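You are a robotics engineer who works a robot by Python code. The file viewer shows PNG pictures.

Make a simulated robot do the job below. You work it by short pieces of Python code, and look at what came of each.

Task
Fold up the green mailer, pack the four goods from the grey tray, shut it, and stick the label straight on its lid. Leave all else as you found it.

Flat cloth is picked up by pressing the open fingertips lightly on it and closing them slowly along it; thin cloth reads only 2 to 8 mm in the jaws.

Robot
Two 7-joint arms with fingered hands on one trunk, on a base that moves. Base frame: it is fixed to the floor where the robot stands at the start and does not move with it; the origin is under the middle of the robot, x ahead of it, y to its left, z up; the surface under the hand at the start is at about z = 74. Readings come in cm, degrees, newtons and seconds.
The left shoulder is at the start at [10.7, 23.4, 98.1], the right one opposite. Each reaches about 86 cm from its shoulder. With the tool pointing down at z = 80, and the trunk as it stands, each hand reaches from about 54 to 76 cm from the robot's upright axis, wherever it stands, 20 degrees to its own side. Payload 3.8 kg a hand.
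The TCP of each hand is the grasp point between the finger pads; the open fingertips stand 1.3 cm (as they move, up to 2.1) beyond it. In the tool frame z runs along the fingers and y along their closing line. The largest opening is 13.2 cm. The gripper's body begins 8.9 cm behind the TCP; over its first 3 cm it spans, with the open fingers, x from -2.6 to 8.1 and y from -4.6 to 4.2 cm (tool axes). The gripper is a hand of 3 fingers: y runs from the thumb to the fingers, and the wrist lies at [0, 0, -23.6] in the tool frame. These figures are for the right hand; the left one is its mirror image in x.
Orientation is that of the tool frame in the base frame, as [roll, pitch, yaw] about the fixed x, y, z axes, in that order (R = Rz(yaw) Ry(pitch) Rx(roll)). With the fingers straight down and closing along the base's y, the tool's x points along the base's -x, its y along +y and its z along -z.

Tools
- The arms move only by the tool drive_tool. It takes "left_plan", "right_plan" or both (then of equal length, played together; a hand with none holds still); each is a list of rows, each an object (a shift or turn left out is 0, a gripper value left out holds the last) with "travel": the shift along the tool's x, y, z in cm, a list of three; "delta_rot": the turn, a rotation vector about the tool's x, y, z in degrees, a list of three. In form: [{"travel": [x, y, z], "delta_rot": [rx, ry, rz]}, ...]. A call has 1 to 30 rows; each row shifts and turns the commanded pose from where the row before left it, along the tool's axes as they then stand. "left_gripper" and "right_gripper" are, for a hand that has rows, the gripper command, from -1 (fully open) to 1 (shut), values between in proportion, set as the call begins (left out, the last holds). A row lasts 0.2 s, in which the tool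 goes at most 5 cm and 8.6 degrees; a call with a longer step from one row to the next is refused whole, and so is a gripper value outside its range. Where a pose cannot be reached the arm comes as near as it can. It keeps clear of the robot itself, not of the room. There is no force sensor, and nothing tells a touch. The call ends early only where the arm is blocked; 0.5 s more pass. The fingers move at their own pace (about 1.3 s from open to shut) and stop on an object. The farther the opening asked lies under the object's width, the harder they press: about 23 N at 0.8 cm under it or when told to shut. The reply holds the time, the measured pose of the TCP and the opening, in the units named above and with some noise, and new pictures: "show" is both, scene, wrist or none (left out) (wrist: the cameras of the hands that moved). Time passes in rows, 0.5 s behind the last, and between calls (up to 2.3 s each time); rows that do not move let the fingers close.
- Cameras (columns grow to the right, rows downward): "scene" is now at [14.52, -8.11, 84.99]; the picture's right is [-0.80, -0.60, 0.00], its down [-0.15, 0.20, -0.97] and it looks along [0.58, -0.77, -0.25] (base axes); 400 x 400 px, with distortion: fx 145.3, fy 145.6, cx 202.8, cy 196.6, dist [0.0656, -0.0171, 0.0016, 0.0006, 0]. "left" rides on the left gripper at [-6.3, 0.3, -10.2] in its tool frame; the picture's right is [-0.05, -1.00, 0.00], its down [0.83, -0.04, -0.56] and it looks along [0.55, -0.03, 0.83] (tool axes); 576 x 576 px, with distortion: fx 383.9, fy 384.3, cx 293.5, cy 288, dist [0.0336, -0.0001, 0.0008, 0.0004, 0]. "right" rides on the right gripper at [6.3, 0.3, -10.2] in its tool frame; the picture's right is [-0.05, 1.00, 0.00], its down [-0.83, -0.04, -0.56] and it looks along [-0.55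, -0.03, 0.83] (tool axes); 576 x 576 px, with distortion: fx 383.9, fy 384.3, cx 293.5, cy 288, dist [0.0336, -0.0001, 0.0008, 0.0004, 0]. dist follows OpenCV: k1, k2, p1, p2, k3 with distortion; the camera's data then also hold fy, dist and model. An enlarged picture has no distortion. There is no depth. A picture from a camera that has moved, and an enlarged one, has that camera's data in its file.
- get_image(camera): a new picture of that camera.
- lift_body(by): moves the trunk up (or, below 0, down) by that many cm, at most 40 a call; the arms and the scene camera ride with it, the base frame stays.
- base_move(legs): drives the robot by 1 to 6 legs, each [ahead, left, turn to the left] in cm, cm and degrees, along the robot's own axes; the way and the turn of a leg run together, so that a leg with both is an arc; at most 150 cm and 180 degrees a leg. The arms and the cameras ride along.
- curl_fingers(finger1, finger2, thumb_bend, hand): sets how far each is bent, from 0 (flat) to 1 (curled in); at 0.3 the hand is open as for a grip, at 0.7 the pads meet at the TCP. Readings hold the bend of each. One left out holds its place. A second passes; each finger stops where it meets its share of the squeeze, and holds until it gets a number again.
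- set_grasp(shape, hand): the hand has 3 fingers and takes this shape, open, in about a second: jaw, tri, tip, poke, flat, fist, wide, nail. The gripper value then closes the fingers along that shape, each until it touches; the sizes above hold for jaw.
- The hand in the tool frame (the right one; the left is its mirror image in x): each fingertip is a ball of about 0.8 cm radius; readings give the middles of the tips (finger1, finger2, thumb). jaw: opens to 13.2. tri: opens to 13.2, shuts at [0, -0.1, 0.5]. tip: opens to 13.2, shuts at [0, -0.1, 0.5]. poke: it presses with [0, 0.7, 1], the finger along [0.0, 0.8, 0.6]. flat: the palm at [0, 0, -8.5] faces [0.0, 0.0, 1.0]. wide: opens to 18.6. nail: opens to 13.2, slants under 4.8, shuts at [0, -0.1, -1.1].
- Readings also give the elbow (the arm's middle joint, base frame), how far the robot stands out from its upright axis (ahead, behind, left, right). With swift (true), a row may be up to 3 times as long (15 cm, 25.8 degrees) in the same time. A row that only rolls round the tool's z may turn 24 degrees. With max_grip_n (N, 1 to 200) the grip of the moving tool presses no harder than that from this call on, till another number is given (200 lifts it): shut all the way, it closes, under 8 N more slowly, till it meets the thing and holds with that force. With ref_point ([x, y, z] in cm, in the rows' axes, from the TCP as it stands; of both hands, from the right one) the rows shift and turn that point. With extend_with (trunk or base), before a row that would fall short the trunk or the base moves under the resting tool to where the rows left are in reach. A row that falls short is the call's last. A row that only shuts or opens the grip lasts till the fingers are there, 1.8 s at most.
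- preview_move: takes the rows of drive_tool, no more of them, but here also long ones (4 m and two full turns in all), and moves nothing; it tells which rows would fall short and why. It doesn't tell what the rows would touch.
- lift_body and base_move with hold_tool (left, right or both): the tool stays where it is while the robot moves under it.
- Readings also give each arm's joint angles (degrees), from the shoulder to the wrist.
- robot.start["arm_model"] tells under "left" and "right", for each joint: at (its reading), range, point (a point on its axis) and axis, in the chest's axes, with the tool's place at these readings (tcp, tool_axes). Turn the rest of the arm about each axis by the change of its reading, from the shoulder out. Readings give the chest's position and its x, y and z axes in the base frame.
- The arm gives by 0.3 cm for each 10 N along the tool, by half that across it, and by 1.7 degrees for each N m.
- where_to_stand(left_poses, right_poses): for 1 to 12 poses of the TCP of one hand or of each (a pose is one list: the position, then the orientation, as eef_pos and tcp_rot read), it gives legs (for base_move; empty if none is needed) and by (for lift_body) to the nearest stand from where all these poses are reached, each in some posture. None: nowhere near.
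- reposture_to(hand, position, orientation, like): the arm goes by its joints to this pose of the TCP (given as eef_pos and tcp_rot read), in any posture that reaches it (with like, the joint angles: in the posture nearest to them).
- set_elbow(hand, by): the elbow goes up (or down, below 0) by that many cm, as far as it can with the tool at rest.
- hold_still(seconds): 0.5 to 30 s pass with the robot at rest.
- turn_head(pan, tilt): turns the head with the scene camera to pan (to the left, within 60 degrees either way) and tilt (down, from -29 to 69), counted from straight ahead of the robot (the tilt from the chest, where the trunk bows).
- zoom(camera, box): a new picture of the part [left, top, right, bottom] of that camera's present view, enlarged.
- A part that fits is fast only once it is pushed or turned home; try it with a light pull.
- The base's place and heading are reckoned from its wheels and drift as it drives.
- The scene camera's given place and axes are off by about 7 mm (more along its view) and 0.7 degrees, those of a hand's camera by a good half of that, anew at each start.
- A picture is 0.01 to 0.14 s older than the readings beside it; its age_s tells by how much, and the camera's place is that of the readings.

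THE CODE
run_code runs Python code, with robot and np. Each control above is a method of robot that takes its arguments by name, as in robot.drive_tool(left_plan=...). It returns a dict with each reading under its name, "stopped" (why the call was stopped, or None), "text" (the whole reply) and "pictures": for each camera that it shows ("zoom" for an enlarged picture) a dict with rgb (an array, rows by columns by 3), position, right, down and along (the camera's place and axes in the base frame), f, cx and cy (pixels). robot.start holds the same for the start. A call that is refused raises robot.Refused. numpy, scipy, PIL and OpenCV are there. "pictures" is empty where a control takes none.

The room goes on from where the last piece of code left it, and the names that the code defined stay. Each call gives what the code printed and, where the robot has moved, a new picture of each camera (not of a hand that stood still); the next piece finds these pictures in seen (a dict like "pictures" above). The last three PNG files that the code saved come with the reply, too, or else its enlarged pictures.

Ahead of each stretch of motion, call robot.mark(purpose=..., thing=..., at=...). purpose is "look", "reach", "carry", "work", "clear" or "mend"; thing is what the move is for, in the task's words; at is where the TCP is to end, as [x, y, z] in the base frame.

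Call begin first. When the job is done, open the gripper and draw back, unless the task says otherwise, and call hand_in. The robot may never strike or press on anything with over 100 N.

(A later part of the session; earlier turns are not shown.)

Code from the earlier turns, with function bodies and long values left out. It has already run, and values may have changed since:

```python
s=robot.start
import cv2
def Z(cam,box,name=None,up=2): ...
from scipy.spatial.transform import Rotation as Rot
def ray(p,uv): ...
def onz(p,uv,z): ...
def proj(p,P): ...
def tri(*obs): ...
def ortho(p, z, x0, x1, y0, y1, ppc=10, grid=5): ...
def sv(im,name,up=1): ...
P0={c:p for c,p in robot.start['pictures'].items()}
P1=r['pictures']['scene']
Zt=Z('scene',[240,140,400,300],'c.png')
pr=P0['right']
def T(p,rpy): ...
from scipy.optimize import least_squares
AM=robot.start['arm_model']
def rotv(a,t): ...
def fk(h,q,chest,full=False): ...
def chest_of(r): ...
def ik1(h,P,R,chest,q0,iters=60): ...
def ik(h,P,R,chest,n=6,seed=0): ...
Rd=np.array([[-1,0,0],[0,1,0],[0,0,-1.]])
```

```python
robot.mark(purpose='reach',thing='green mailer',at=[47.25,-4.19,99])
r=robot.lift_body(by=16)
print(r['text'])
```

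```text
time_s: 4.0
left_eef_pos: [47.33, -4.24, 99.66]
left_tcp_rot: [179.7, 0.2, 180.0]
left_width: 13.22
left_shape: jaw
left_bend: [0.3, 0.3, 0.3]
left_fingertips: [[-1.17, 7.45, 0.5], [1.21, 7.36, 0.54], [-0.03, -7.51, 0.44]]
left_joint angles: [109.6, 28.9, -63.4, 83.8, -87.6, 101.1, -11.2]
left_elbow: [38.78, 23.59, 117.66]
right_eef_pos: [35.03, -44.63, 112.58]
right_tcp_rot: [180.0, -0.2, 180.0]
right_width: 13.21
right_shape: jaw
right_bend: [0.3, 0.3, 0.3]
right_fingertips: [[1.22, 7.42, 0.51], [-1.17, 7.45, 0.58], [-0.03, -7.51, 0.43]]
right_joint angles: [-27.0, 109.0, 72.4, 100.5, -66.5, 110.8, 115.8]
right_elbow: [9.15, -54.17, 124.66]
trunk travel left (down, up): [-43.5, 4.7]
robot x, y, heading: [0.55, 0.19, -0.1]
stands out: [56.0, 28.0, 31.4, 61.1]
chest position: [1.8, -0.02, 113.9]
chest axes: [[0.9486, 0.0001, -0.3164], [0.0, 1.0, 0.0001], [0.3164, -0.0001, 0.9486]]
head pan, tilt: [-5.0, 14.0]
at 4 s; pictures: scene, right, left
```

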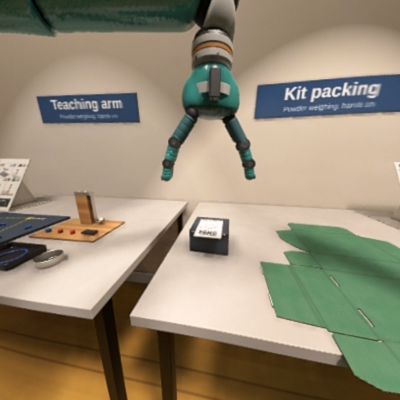

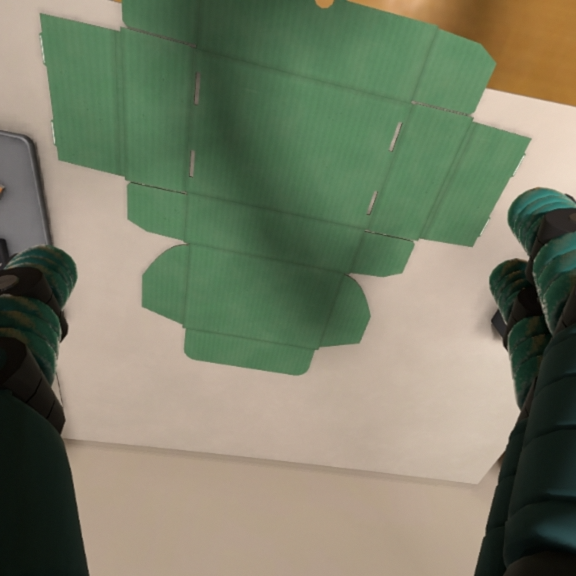

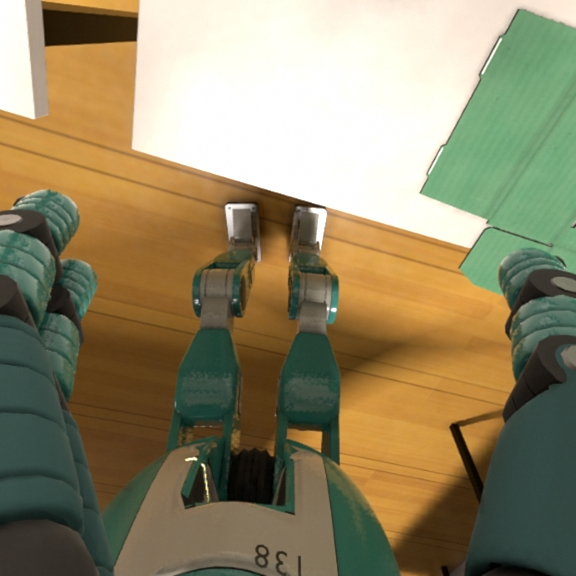

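```python
P2=dict(seen)
S2=r
pr2=P2['right']
# plane sweep for the height of the blank's top between the two right views
def hp(im):
    g=im.astype(np.float32)[...,0]; g=np.log(g+10)
    return g-cv2.GaussianBlur(g,(0,0),8)
for z in np.arange(73.4,75.3,0.2):
    a=hp(ortho(P0['right'],z,30,80,-64,-29,10,0));b=hp(ortho(pr2,z,30,80,-64,-29,10,0))
    a=a[20:-20,20:-20];b=b[20:-20,20:-20]
    (dx,dy),resp=cv2.phaseCorrelate(a,b)
    print(round(z,1),round(float((a*b).sum()/np.sqrt((a*a).sum()*(b*b).sum())),3),round(dx,1),round(dy,1))
def ortho2(p,z,o,yaw,X0,X1,Y0,Y1,ppc=10,grid=5):
    xs=np.arange(X1,X0,-1/ppc);ys=np.arange(Y1,Y0,-1/ppc)
    Y,X=np.meshgrid(ys,xs);c,s_=np.cos(np.radians(yaw)),np.sin(np.radians(yaw))
    P=np.c_[o[0]+c*X.ravel()-s_*Y.ravel(),o[1]+s_*X.ravel()+c*Y.ravel(),np.full(X.size,z)]
    uv=proj(p,P).astype(np.float32)
    dep=(P-p['position'])@p['along']
    cr=np.hypot((P-p['position'])@p['right'],(P-p['position'])@p['down'])/np.maximum(dep,1e-6)
    uv[(dep<=0.5)|(cr>1.75)]=-10
    im=np.ascontiguousarray(cv2.remap(p['rgb'],uv[:,0].reshape(X.shape),uv[:,1].reshape(X.shape),cv2.INTER_CUBIC))
    if grid:
        for x in np.arange(np.ceil(X0/grid)*grid,X1,grid):
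            r=int(round((X1-x)*ppc));cv2.line(im,(0,r),(12,r),(255,0,0),1);cv2.putText(im,'%g'%x,(14,r+4),0,0.4,(255,0,0),1)
        for y in np.arange(np.ceil(Y0/grid)*grid,Y1,grid):
            c=int(round((Y1-y)*ppc));cv2.line(im,(c,0),(c,12),(255,0,0),1);cv2.putText(im,'%g'%y,(c-10,24),0,0.4,(255,0,0),1)
    return im
sv(ortho2(pr2,74.3,[41,-45.1],-15,-20,40,-30,30,20),'a.png')
sv(ortho2(P2['left'],74.3,[41,-45.1],-15,-20,20,10,60,20),'b.png')
```

```text
73.4 0.366 1.7 3.2
73.6 0.43 1.7 2.8
73.8 0.505 1.7 2.2
74.0 0.586 1.7 1.8
74.2 0.668 1.6 1.3
74.4 0.739 1.5 0.8
74.6 0.785 1.5 0.3
74.8 0.797 1.5 -0.2
75.0 0.77 1.4 -0.7
75.2 0.71 1.1 -1.6
at 4 s; pictures: a.png, b.png
```

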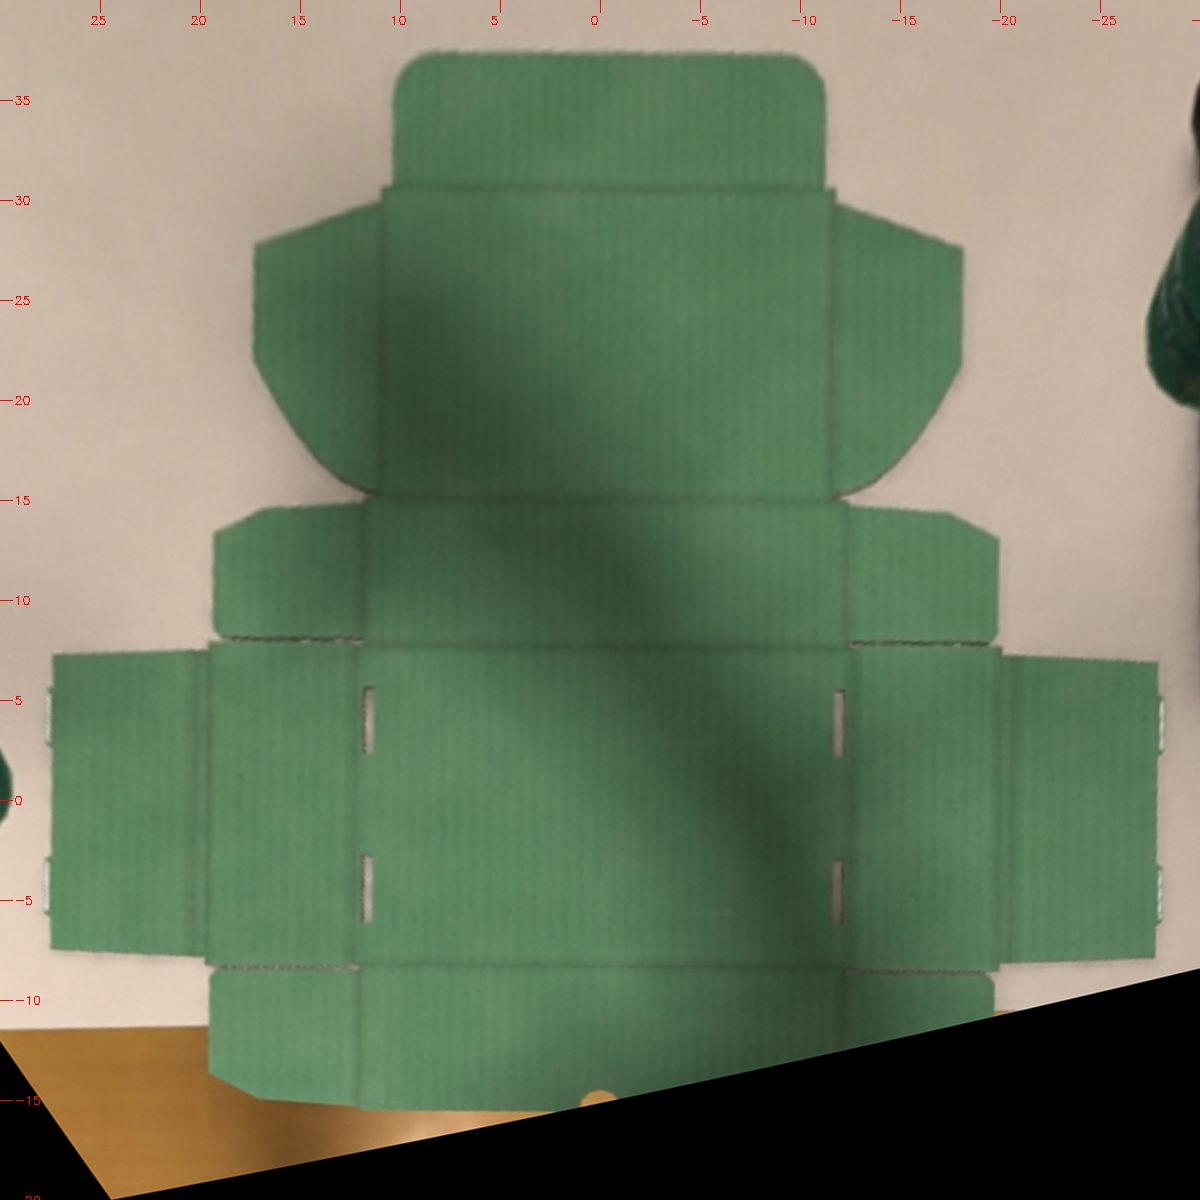

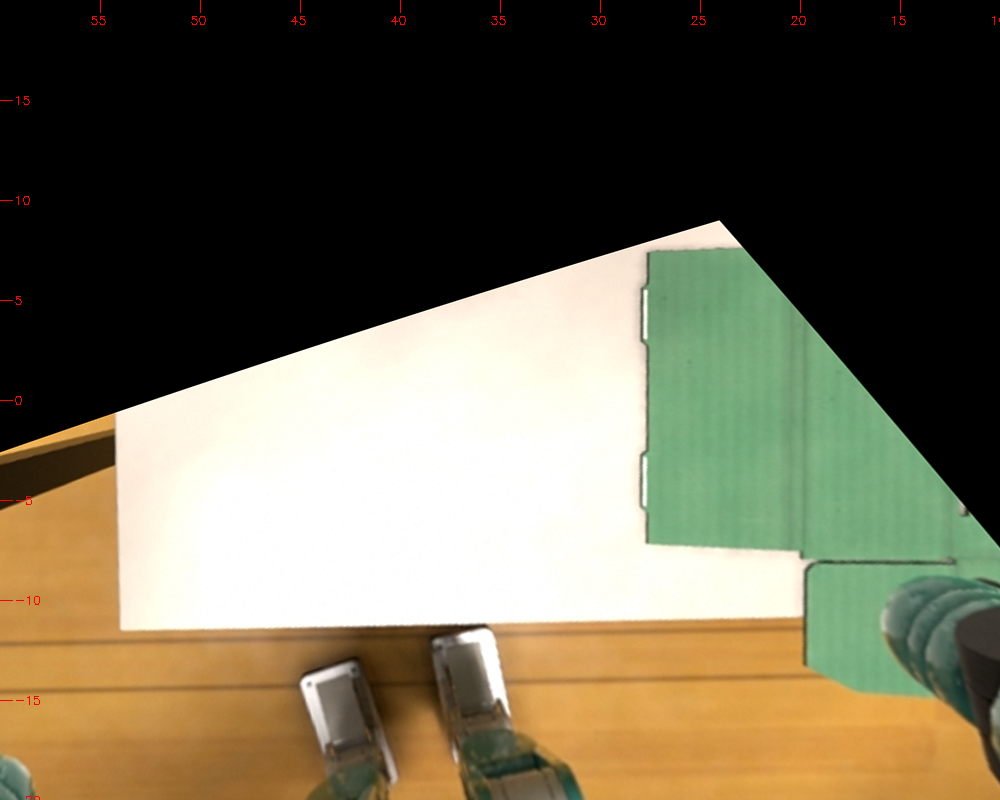

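```python
Z('left',[400,370,560,576],'a.png',1)
print(tri((P0['left'],[466,459]),(P2['left'],[454,426])))
print(onz(P2['left'],[[454,426],[480,497],[505,413],[445,570]],0))
print('knee',tri((P0['left'],[198,290]),(P2['left'],[218,272])))
Z('scene',[170,200,250,270],'b.png',2)
Z('right',[0,110,120,290],'c.png',1)
```

```text
(array([-90.7722243 , -83.26116489,  -0.85807212]), array([0.21, 0.21]))
[[ -89.56379768  -82.83591173    0.        ]
 [-145.63827675 -111.98045504    0.        ]
 [ -79.34674189 -101.91997807    0.        ]
 [-231.68947571 -116.19722129    0.        ]]
knee (array([-10.93603155,  18.69512034,   3.25768812]), array([2.14, 2.14]))
at 4 s; pictures: a.png, b.png, c.png
```

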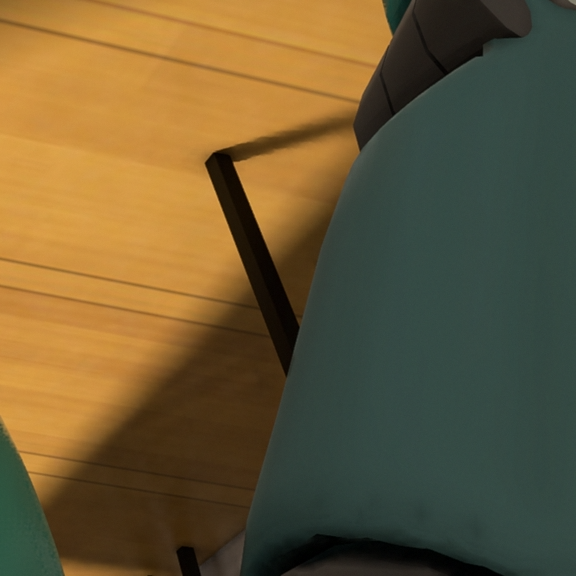

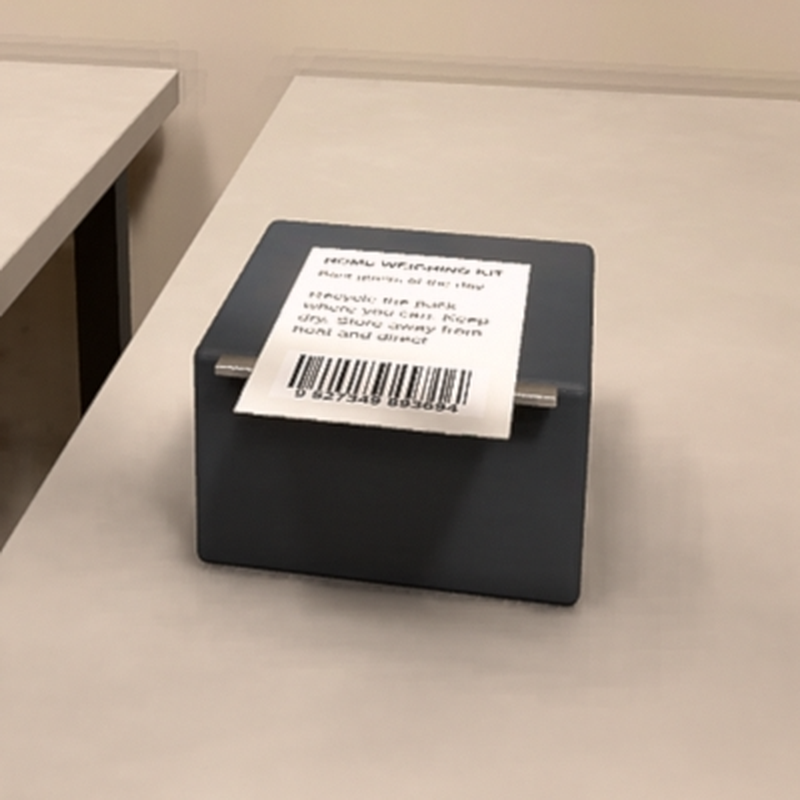

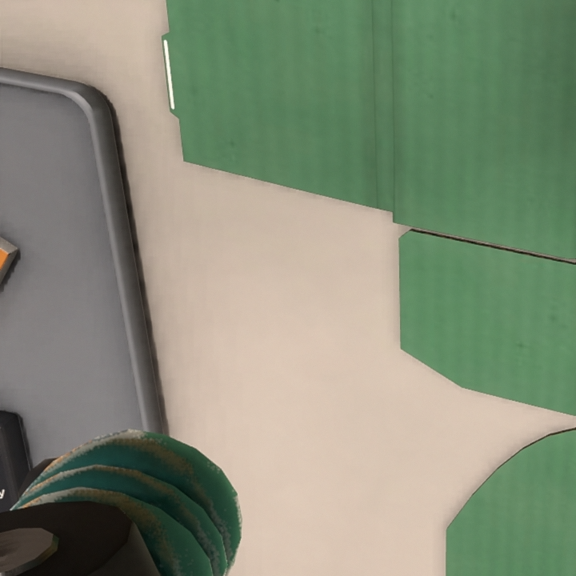

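```python
robot.mark(purpose='reach',thing='green mailer',at=[44.1,-50.6,99.7])
r=robot.base_move(legs=[[4.2,-33.9,-15.3]])
print(r['text'])
r=robot.turn_head(pan=0,tilt=48)
print(r['stopped'],r['head pan, tilt'])
S3=r
```

```text
time_s: 7.9
left_eef_pos: [43.53, -50.79, 99.9]
left_tcp_rot: [180.0, 0.2, 164.6]
left_width: 13.22
left_shape: jaw
left_bend: [0.3, 0.3, 0.3]
left_fingertips: [[-1.17, 7.45, 0.5], [1.21, 7.36, 0.54], [-0.03, -7.51, 0.44]]
left_joint angles: [109.7, 29.0, -63.4, 83.9, -87.6, 101.2, -11.1]
left_elbow: [42.65, -21.44, 117.77]
right_eef_pos: [21.03, -86.34, 112.56]
right_tcp_rot: [180.0, 0.0, 164.5]
right_width: 13.21
right_shape: jaw
right_bend: [0.3, 0.3, 0.3]
right_fingertips: [[1.22, 7.42, 0.51], [-1.17, 7.45, 0.58], [-0.03, -7.51, 0.43]]
right_joint angles: [-27.0, 108.9, 72.5, 100.5, -66.6, 110.8, 115.8]
right_elbow: [-6.23, -88.58, 124.72]
trunk travel left (down, up): [-43.4, 4.8]
robot x, y, heading: [-0.92, -34.07, -15.3]
stands out: [55.9, 28.0, 31.4, 61.2]
chest position: [0.94, -34.58, 113.92]
chest axes: [[0.9146, -0.2527, -0.3158], [0.2664, 0.9639, 0.0002], [0.3044, -0.0844, 0.9488]]
head pan, tilt: [-5.0, 14.0]
None [0.0, 48.0]
at 9 s; pictures: scene, right, left
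```

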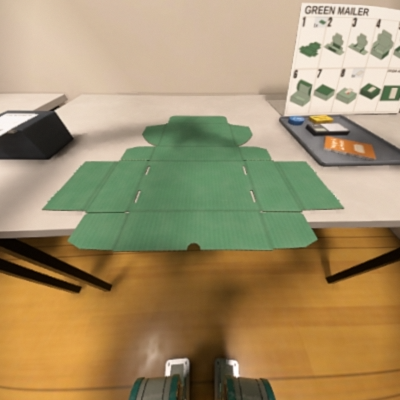

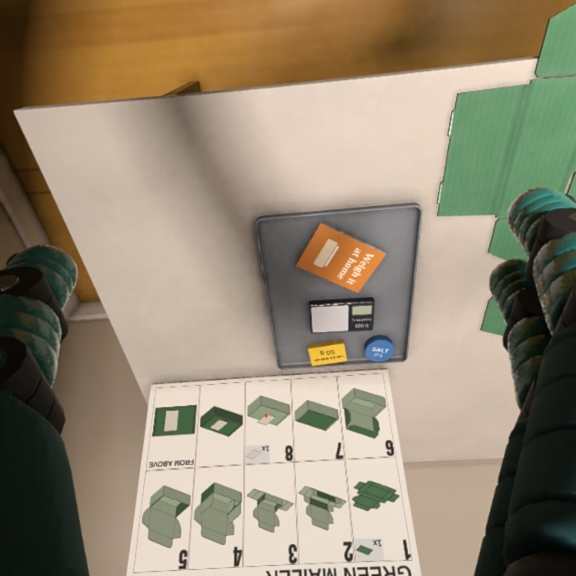

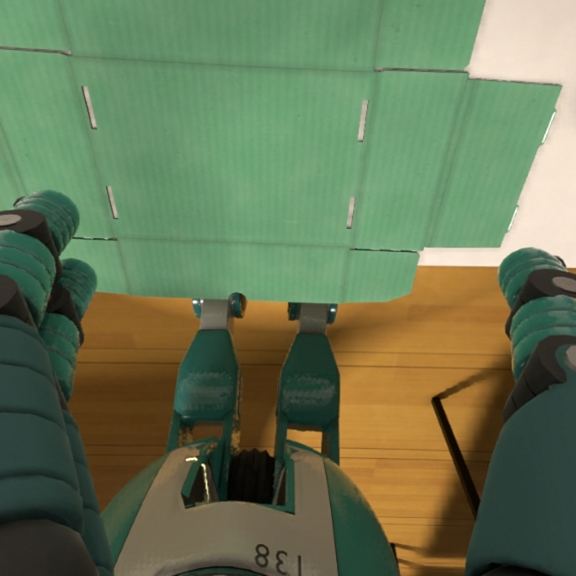

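```python
P3=dict(seen)
for c in P3: print(c,{k:v for k,v in P3[c].items() if k!='rgb'})
pc=Z('right',[130,370,410,576]); sv(pc['rgb'][::-1,::-1].copy(),'a.png',2)
pg=Z('right',[250,195,430,375]); sv(pg['rgb'][::-1,::-1].copy(),'b.png',2)
pg2=Z('scene',[275,85,395,205],'c.png',2)
```

```text
scene {'position': array([ 17.32, -39.1 ,  96.89]), 'right': array([-0.2658, -0.964 ,  0.    ]), 'down': array([-0.7163,  0.1975, -0.6692]), 'along': array([ 0.6451, -0.1779, -0.7431]), 'f': 145.3, 'cx': 202.8, 'cy': 196.6, 'fy': 145.6, 'dist': array([ 0.0656, -0.0171,  0.0016,  0.0006,  0.    ]), 'model': 'radial', 'age_s': 0.032}
right {'position': array([ 15.  , -84.25, 122.84]), 'right': array([ 0.3171,  0.9484, -0.0016]), 'down': array([ 0.7891, -0.2629,  0.5551]), 'along': array([ 0.5261, -0.1773, -0.8317]), 'f': 383.9, 'cx': 293.5, 'cy': 288.0, 'fy': 384.3, 'dist': array([ 0.0336, -0.0001,  0.0008,  0.0004,  0.    ]), 'model': 'radial', 'age_s': 0.031}
left {'position': array([ 49.67, -52.15, 110.15]), 'right': array([-0.2166, -0.9762, -0.003 ]), 'down': array([-0.815 ,  0.1791,  0.551 ]), 'along': array([-0.5374,  0.1217, -0.8345]), 'f': 383.9, 'cx': 293.5, 'cy': 288.0, 'fy': 384.3, 'dist': array([ 0.0336, -0.0001,  0.0008,  0.0004,  0.    ]), 'model': 'radial', 'age_s': 0.043}
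at 9 s; pictures: a.png, b.png, c.png
```

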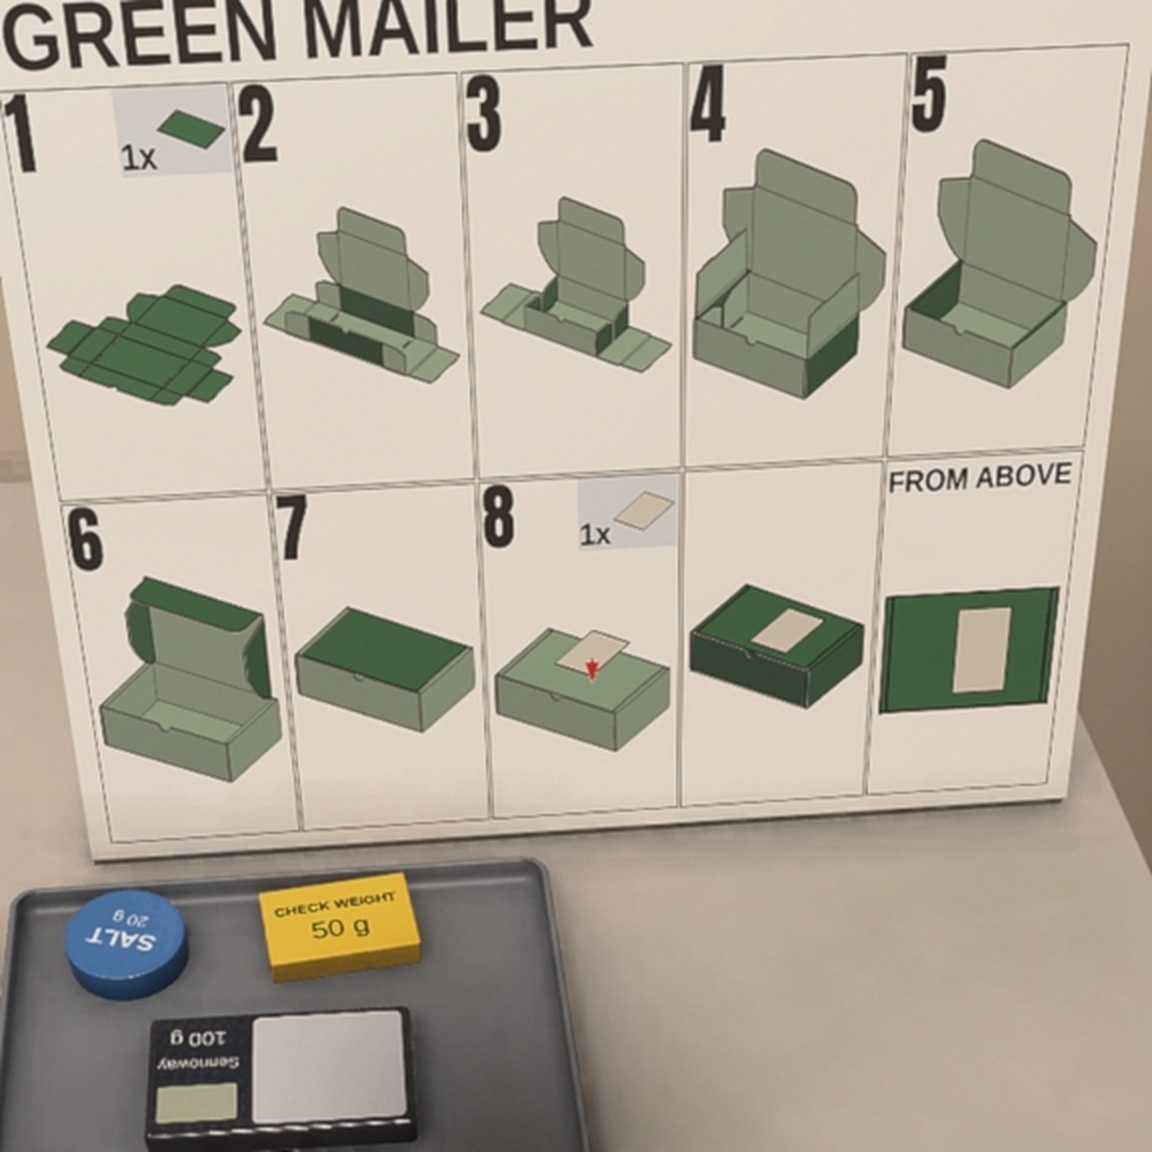

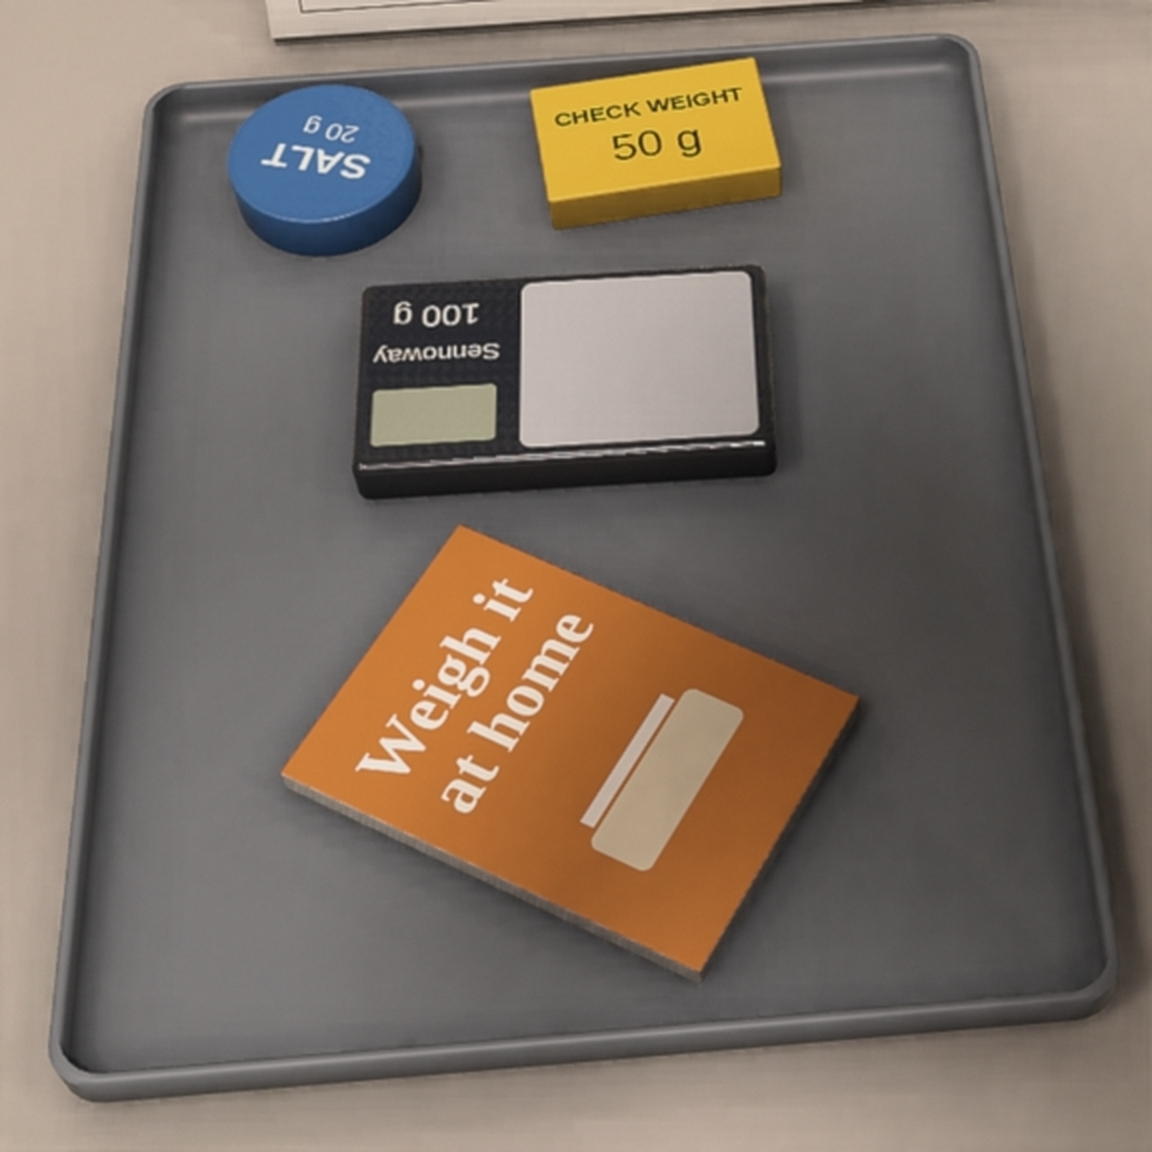

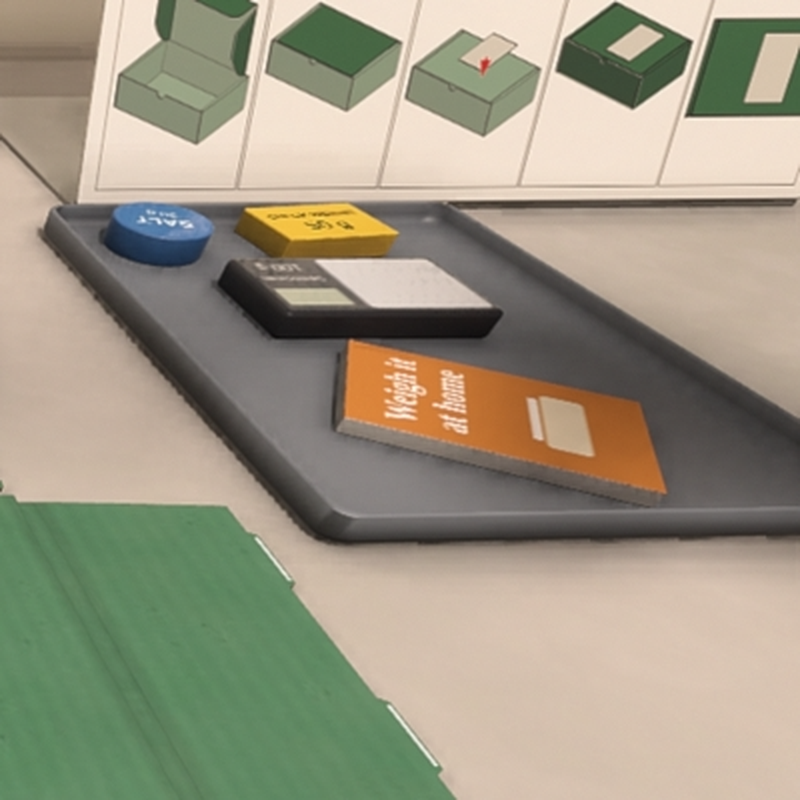

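```python
def RT(r,h): return np.array(r[h+'_eef_pos'],float),Rot.from_euler('xyz',r[h+'_tcp_rot'],degrees=True).as_matrix()
def tips(r,h):
    P,R=RT(r,h);return P+np.array(r[h+'_fingertips'])@R.T
def circ(im,p,C,rad,col=(255,0,0)):
    d=C-p['position'];L=np.linalg.norm(d);d=d/L
    a=np.cross(d,[0.3,0.2,1]);a/=np.linalg.norm(a);b=np.cross(d,a)
    t=np.linspace(0,2*np.pi,60)[:,None];al=np.arcsin(min(rad/L,0.99))
    uv=proj(p,p['position']+10*(np.cos(al)*d+np.sin(al)*(np.cos(t)*a+np.sin(t)*b)))
    for u in uv: cv2.circle(im,tuple(np.round(u).astype(int)),1,col,-1)
TZ={}
for h in ['left','right']:
    ims=[]
    for box in ([0,170,150,320],[440,170,576,306]):
        p=Z(h,box);TZ[h,box[0]]=p;im=p['rgb'].copy()
        for C in tips(S3,h): circ(im,p,C,0.8)
        ims.append(im)
    sv(np.hstack(ims),{'left':'a.png','right':'b.png'}[h])
```

```text
at 9 s; pictures: a.png, b.png
```

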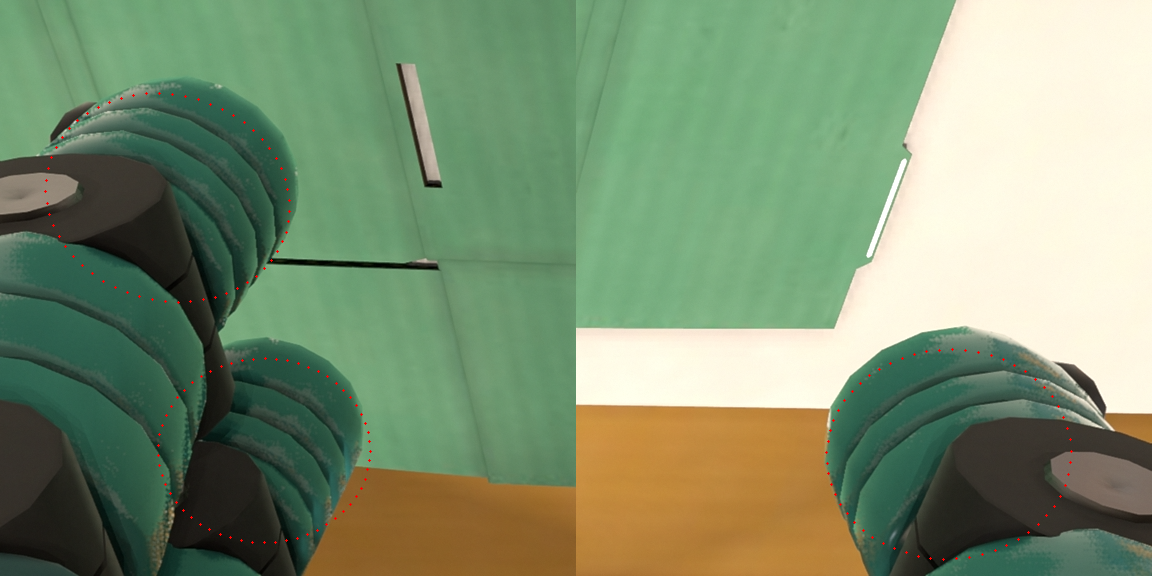

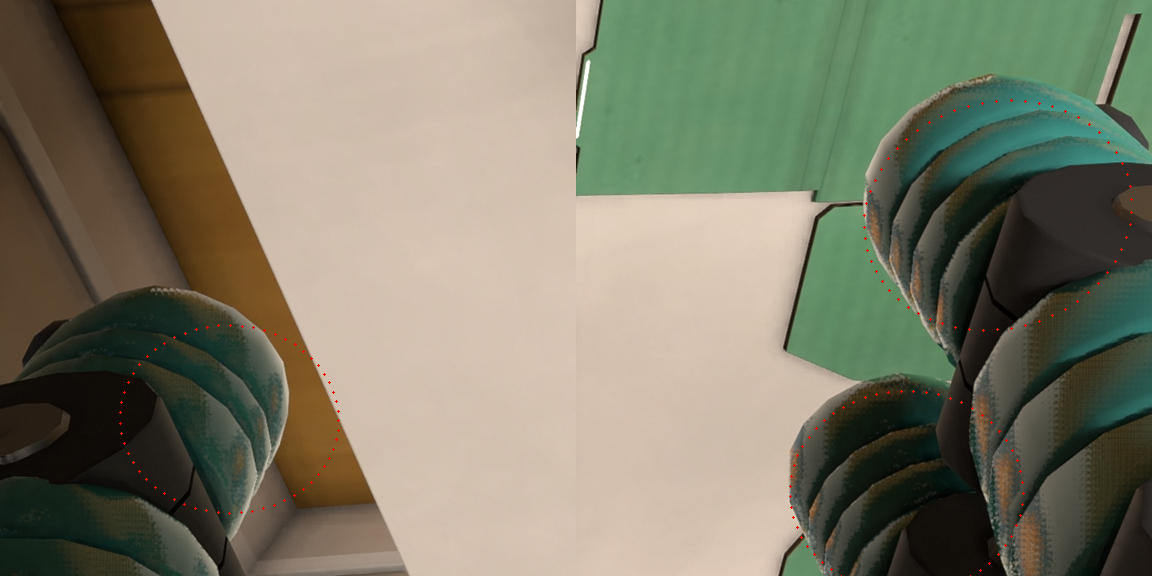

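```python
YAW=-15.4; O=np.array([40.7,-45.1,0.]); RW=rotv([0,0,1],np.radians(YAW))
def w2b(P): return np.asarray(P,float)@RW.T+O
def b2w(P): return (np.asarray(P,float)-O)@RW
# template features in the P2-right ortho (origin [41,-45.1], yaw -15, z 74.3, 20 px/cm)
Tm=ortho2(pr2,74.3,[41,-45.1],-15,-20,40,-30,30,20,0)
fpx=[(369,690),(368,752),(367,858),(367,920),(840,692),(839,755),(838,861),(838,923),(52,655),(51,949),(1158,662),(1155,958),(255,245),(962,247),(382,190),(835,192),(213,535),(999,539),(208,1073),(362,640),(848,645),(357,967),(845,970),(212,640),(998,648),(210,967),(997,972)]
def opx2b(u,v,z=74.3):
    X=40-v/20;Y=30-u/20;c,s_=np.cos(np.radians(-15)),np.sin(np.radians(-15))
    return np.array([41+c*X-s_*Y,-45.1+s_*X+c*Y,z])
zs=Z('scene',[30,100,200,270]);zs2=Z('scene',[185,100,355,270])
views=[('right',0,P0['right'],s),('right',0,pr2,S2),('left',0,P0['left'],s),('left',0,P2['left'],S2),('left',1,P3['left'],S3),('right',1,P3['right'],S3),('scene',1,zs,S3),('scene',1,zs2,S3),('scene',0,P2['scene'],S2),('scene',0,Zt,s)]
def g(im):
    x=np.log(im.astype(np.float32)+10); return np.ascontiguousarray((x[...,1]-x[...,0])*1.0-0.3*x[...,1])
obs=[]
gT=g(Tm)
for vi,(c,ep,p,st) in enumerate(views):
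    Im=ortho2(p,74.3,[41,-45.1],-15,-20,40,-30,30,20,0);gI=g(Im);n=0;ds=[]
    for k,(u,v) in enumerate(fpx):
        w=24;m=30 if c!='scene' else 44
        if u-w-m<0: m=u-w
        t=gT[v-w:v+w+1,u-w:u+w+1];sr=gI[v-w-m:v+w+m+1,u-w-m:u+w+m+1]
        if sr.shape[0]<t.shape[0]+4 or sr.shape[1]<t.shape[1]+4: continue
        cc=cv2.matchTemplate(sr,t,cv2.TM_CCOEFF_NORMED);_,mx,_,(a,b)=cv2.minMaxLoc(cc)
        if mx<0.8 or a in(0,cc.shape[1]-1) or b in (0,cc.shape[0]-1): continue
        uu,vv=u+a-m,v+b-m
        if (Im[vv-w:vv+w,uu-w:uu+w].sum(2)==0).any(): continue
        obs.append((vi,k,proj(p,opx2b(uu,vv))[0]));ds.append((k,a-m,b-m))
    print(vi,c,ds)
```

```text
0 right [(0, -3, 0), (1, -3, -1), (2, -3, 0), (3, -3, -1), (4, -4, 0), (5, -4, -2), (6, -4, 0), (7, -4, -1), (12, -5, -3), (13, -3, -4), (14, -5, -3), (15, -3, -4), (16, -4, -2), (19, -5, -1), (20, -3, -1), (21, -3, -1), (22, -4, -1), (23, -4, -1), (24, -3, -2), (25, -3, -1), (26, -5, -5)]
1 right [(0, 0, 0), (1, 0, 0), (2, 0, 0), (3, 0, 0), (4, 0, 0), (5, 0, 0), (6, 0, 0), (7, 0, 0), (8, 0, 0), (9, 0, 0), (10, 0, 0), (12, 0, 0), (13, 0, 0), (14, 0, 0), (15, 0, 0), (16, 0, 0), (17, 0, 0), (18, 0, 0), (19, 0, 0), (20, 0, 0), (21, 0, 0), (22, 0, 0), (23, 0, 0), (24, 0, 0), (25, 0, 0), (26, 0, 0)]
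2 left [(9, -9, -8)]
3 left [(9, -4, -6), (18, -3, -7), (25, -6, -6)]
4 left [(0, -20, -2), (1, -19, -2), (2, -18, -2), (3, -17, -5), (4, -25, -6), (5, -25, -7), (6, -23, -6), (7, -23, -10), (19, -21, -1), (20, -25, -6), (24, -27, -7), (26, -23, -9)]
5 right [(10, -23, 1), (13, -24, 6), (17, -22, 4), (24, -20, 2), (26, -18, 0)]
6 scene [(0, -32, -18), (1, -31, -18), (2, -29, -9), (3, -29, -12), (16, -41, -29), (18, -31, -7), (23, -40, -21), (25, -34, -7)]
7 scene [(4, -21, -16), (5, -21, -19), (6, -20, -12), (7, -20, -12), (10, -15, -22), (13, -20, -39), (15, -24, -41), (17, -18, -27), (24, -17, -22), (26, -16, -10)]
8 scene [(0, -5, -7), (1, -6, -11), (2, -7, -2), (3, -7, -8), (8, -6, -14), (9, -6, -5), (12, -3, -25), (13, -4, -14), (14, -8, -19), (15, -4, -12), (16, -5, -15), (18, -8, -1), (23, -8, -12), (25, -6, -5)]
9 scene [(9, -2, -10), (13, 25, -40), (15, 23, -40), (16, 5, -40), (23, 1, -32), (25, -1, -7)]
at 9 s; pictures: 032_zoom.png, 033_zoom.png
```

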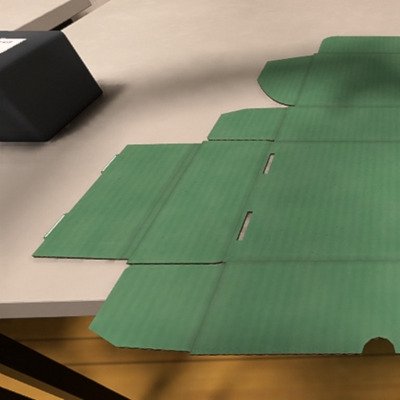

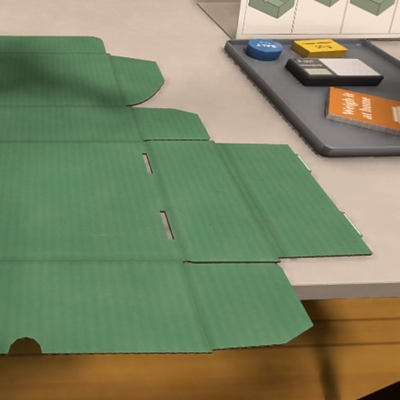

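```python
def corr(p,d):
    M=np.c_[p['right'],p['down'],p['along']]
    M2=M@Rot.from_rotvec(np.radians(d[3:6])).as_matrix()
    q=dict(p);q['position']=np.array(p['position'])+M@d[:3];q['right'],q['down'],q['along']=M2.T
    return q
sil={('left',0):{0:[(150,80),(190,78),(230,90),(265,112),(288,142),(298,180),(292,220)],1:[(250,339),(290,342),(325,360),(350,385),(362,425)]},
('left',440):{2:[(252,445),(256,400),(280,368),(310,347),(350,333),(388,327)]},
('right',0):{2:[(160,287),(200,293),(240,315),(270,345),(287,385),(285,425)]},
('right',440):{0:[(288,205),(291,165),(306,135),(335,107),(375,87),(415,75)],1:[(214,490),(217,445),(235,415),(265,392),(300,378),(335,374)]}}
F0=np.array([opx2b(u,v)[:2] for u,v in fpx])
good=[o for o in obs if not(o[0]==9 and o[1] in(13,15,16))]
def unpack(x): return {'left':x[0:6],'right':x[6:12],'scene':x[12:18]},x[18],x[19:22],x[22],F0+x[23:].reshape(-1,2)
def feat(Fx,z,dr,ep):
    P=np.c_[Fx,np.full(len(Fx),z)]
    if ep: P=(P-O)@rotv([0,0,1],np.radians(dr[2])).T+O+[dr[0],dr[1],0]
    return P
def res(x):
    D,z,dr,rad,Fx=unpack(x);out=[]
    cams=[corr(p,D[c]) for c,ep,p,st in views];PP=[feat(Fx,z,dr,0),feat(Fx,z,dr,1)]
    for vi,k,uv in good:
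        p=cams[vi];d=ray(p,uv)[0];v=PP[views[vi][1]][k]-p['position']
        out+=list(np.cross(d,v/np.linalg.norm(v))/(0.002 if views[vi][0]!='scene' else 0.003))
    for (h,b),dd in sil.items():
        p=corr(TZ[h,b],D[h]);C=tips(S3,h)
        for k,uvs in dd.items():
            for d in ray(p,uvs): out.append((np.linalg.norm(np.cross(d,C[k]-p['position']))-rad)/0.06)
    for c,sg in(('left',[.25]*3+[.25]*3),('right',[.25]*3+[.25]*3),('scene',[.4,.4,.7,.45,.45,.45])): out+=list(D[c]/np.array(sg))
    out+=list(x[23:]/3)
    return np.array(out)
x0=np.zeros(23+F0.size);x0[18]=74.3;x0[22]=0.85
sol=least_squares(res,x0,loss='soft_l1')
CAL,zb,dr,rad,Fx=unpack(sol.x)
np.set_printoptions(precision=2,suppress=True,linewidth=150)
print(CAL,zb,dr,rad,np.sqrt(np.mean(sol.fun**2)))
cov=np.linalg.inv(sol.jac.T@sol.jac);print('sd',np.sqrt(np.diag(cov))[:23])
PP=feat(Fx,zb,dr,1)
ctr=PP[:8].mean(0);dv=PP[:4].mean(0)-PP[4:8].mean(0);yaw=np.degrees(np.arctan2(dv[1],dv[0]))-90
print(ctr,yaw)
YAW=yaw;O=np.array([ctr[0],ctr[1],0.]);RW=rotv([0,0,1],np.radians(YAW))
print(b2w(PP))
```

```text
{'left': array([ 0.09,  0.19, -0.05,  0.16, -0.39, -0.13]), 'right': array([ 0.06,  0.11,  0.37, -0.19,  0.49,  0.02]), 'scene': array([-0.08,  0.  ,  0.49, -0.54,  0.03, -0.26])} 74.31220925160471 [0.06 0.69 0.37] 0.7952495057545607 0.40830894429145065
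sd [0.06 0.07 0.08 0.17 0.18 0.13 0.04 0.05 0.09 0.09 0.11 0.12 0.12 0.13 0.08 0.13 0.16 0.1  0.11 0.08 0.08 0.17 0.04]
[ 41.14 -43.98  74.31] -14.839697423162704
[[  5.72  11.68  74.31]
 [  2.66  11.71  74.31]
 [ -2.7   11.71  74.31]
 [ -5.69  11.69  74.31]
 [  5.73 -11.73  74.31]
 [  2.66 -11.68  74.31]
 [ -2.69 -11.69  74.31]
 [ -5.7  -11.7   74.31]
 [  7.43  27.53  74.31]
 [ -7.28  27.42  74.31]
 [  7.33 -27.46  74.31]
 [ -7.77 -28.21  74.31]
 [ 28.    17.61  74.31]
 [ 27.92 -17.57  74.31]
 [ 30.76  11.32  74.31]
 [ 30.66 -11.3   74.31]
 [ 13.49  19.57  74.31]
 [ 13.38 -19.53  74.31]
 [-13.42  19.53  74.31]
 [  8.22  12.1   74.31]
 [  8.1  -12.14  74.31]
 [ -8.07  12.16  74.31]
 [ -8.04 -12.06  74.31]
 [  8.23  19.63  74.31]
 [  7.99 -19.54  74.31]
 [ -8.16  19.53  74.31]
 [ -8.09 -19.61  74.31]]
at 9 s; pictures: none, as the robot has not moved
```

```python
def W(p,c):
    q=corr(p,CAL[c]);q['position']=b2w(q['position'])
    for k in('right','down','along'): q[k]=q[k]@RW
    return q
def Zw(c,box,name=None,up=None):
    p=W(robot.zoom(camera=c,box=list(box))['pictures']['zoom'],c)
    if name: sv(p['rgb'],name,up or (2 if c=='scene' else 1))
    return p
def Gw(c): return W(robot.get_image(camera=c)['pictures'][c],c)
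def pose(r,h):
    P,R=RT(r,h);return b2w(P),RW.T@R
def chestW(r):
    p,R=chest_of(r);return b2w(p),RW.T@R
def tipsW(r,h): return b2w(tips(r,h))
print(pose(S3,'left'),pose(S3,'right'),chestW(S3))
pl=W(P3['left'],'left')
sv(ortho2(pl,74.3,[0,0],0,-18,18,-30,18,20),'a.png')
sv(np.hstack([ortho2(W(zs,'scene'),74.3,[0,0],0,-18,40,0,30,15),ortho2(W(zs2,'scene'),74.3,[0,0],0,-18,40,-30,0,15)]),'b.png')
sv(ortho2(W(P3['right'],'right'),74.3,[0,0],0,-15,50,-75,-15,15),'c.png')
```

```text
(array([ 4.07, -5.96, 99.91]), array([[-1.  ,  0.01,  0.  ],
       [ 0.01,  1.  , -0.  ],
       [-0.  ,  0.  , -1.  ]])) (array([ -8.59, -46.09, 112.57]), array([[-1.  ,  0.01,  0.  ],
       [ 0.01,  1.  ,  0.  ],
       [-0.  ,  0.  , -1.  ]])) (array([-41.26,  -1.2 , 113.92]), array([[ 0.95,  0.01,  0.32],
       [-0.01,  1.  , -0.  ],
       [-0.32,  0.  ,  0.95]]))
at 9 s; pictures: a.png, b.png, c.png
```

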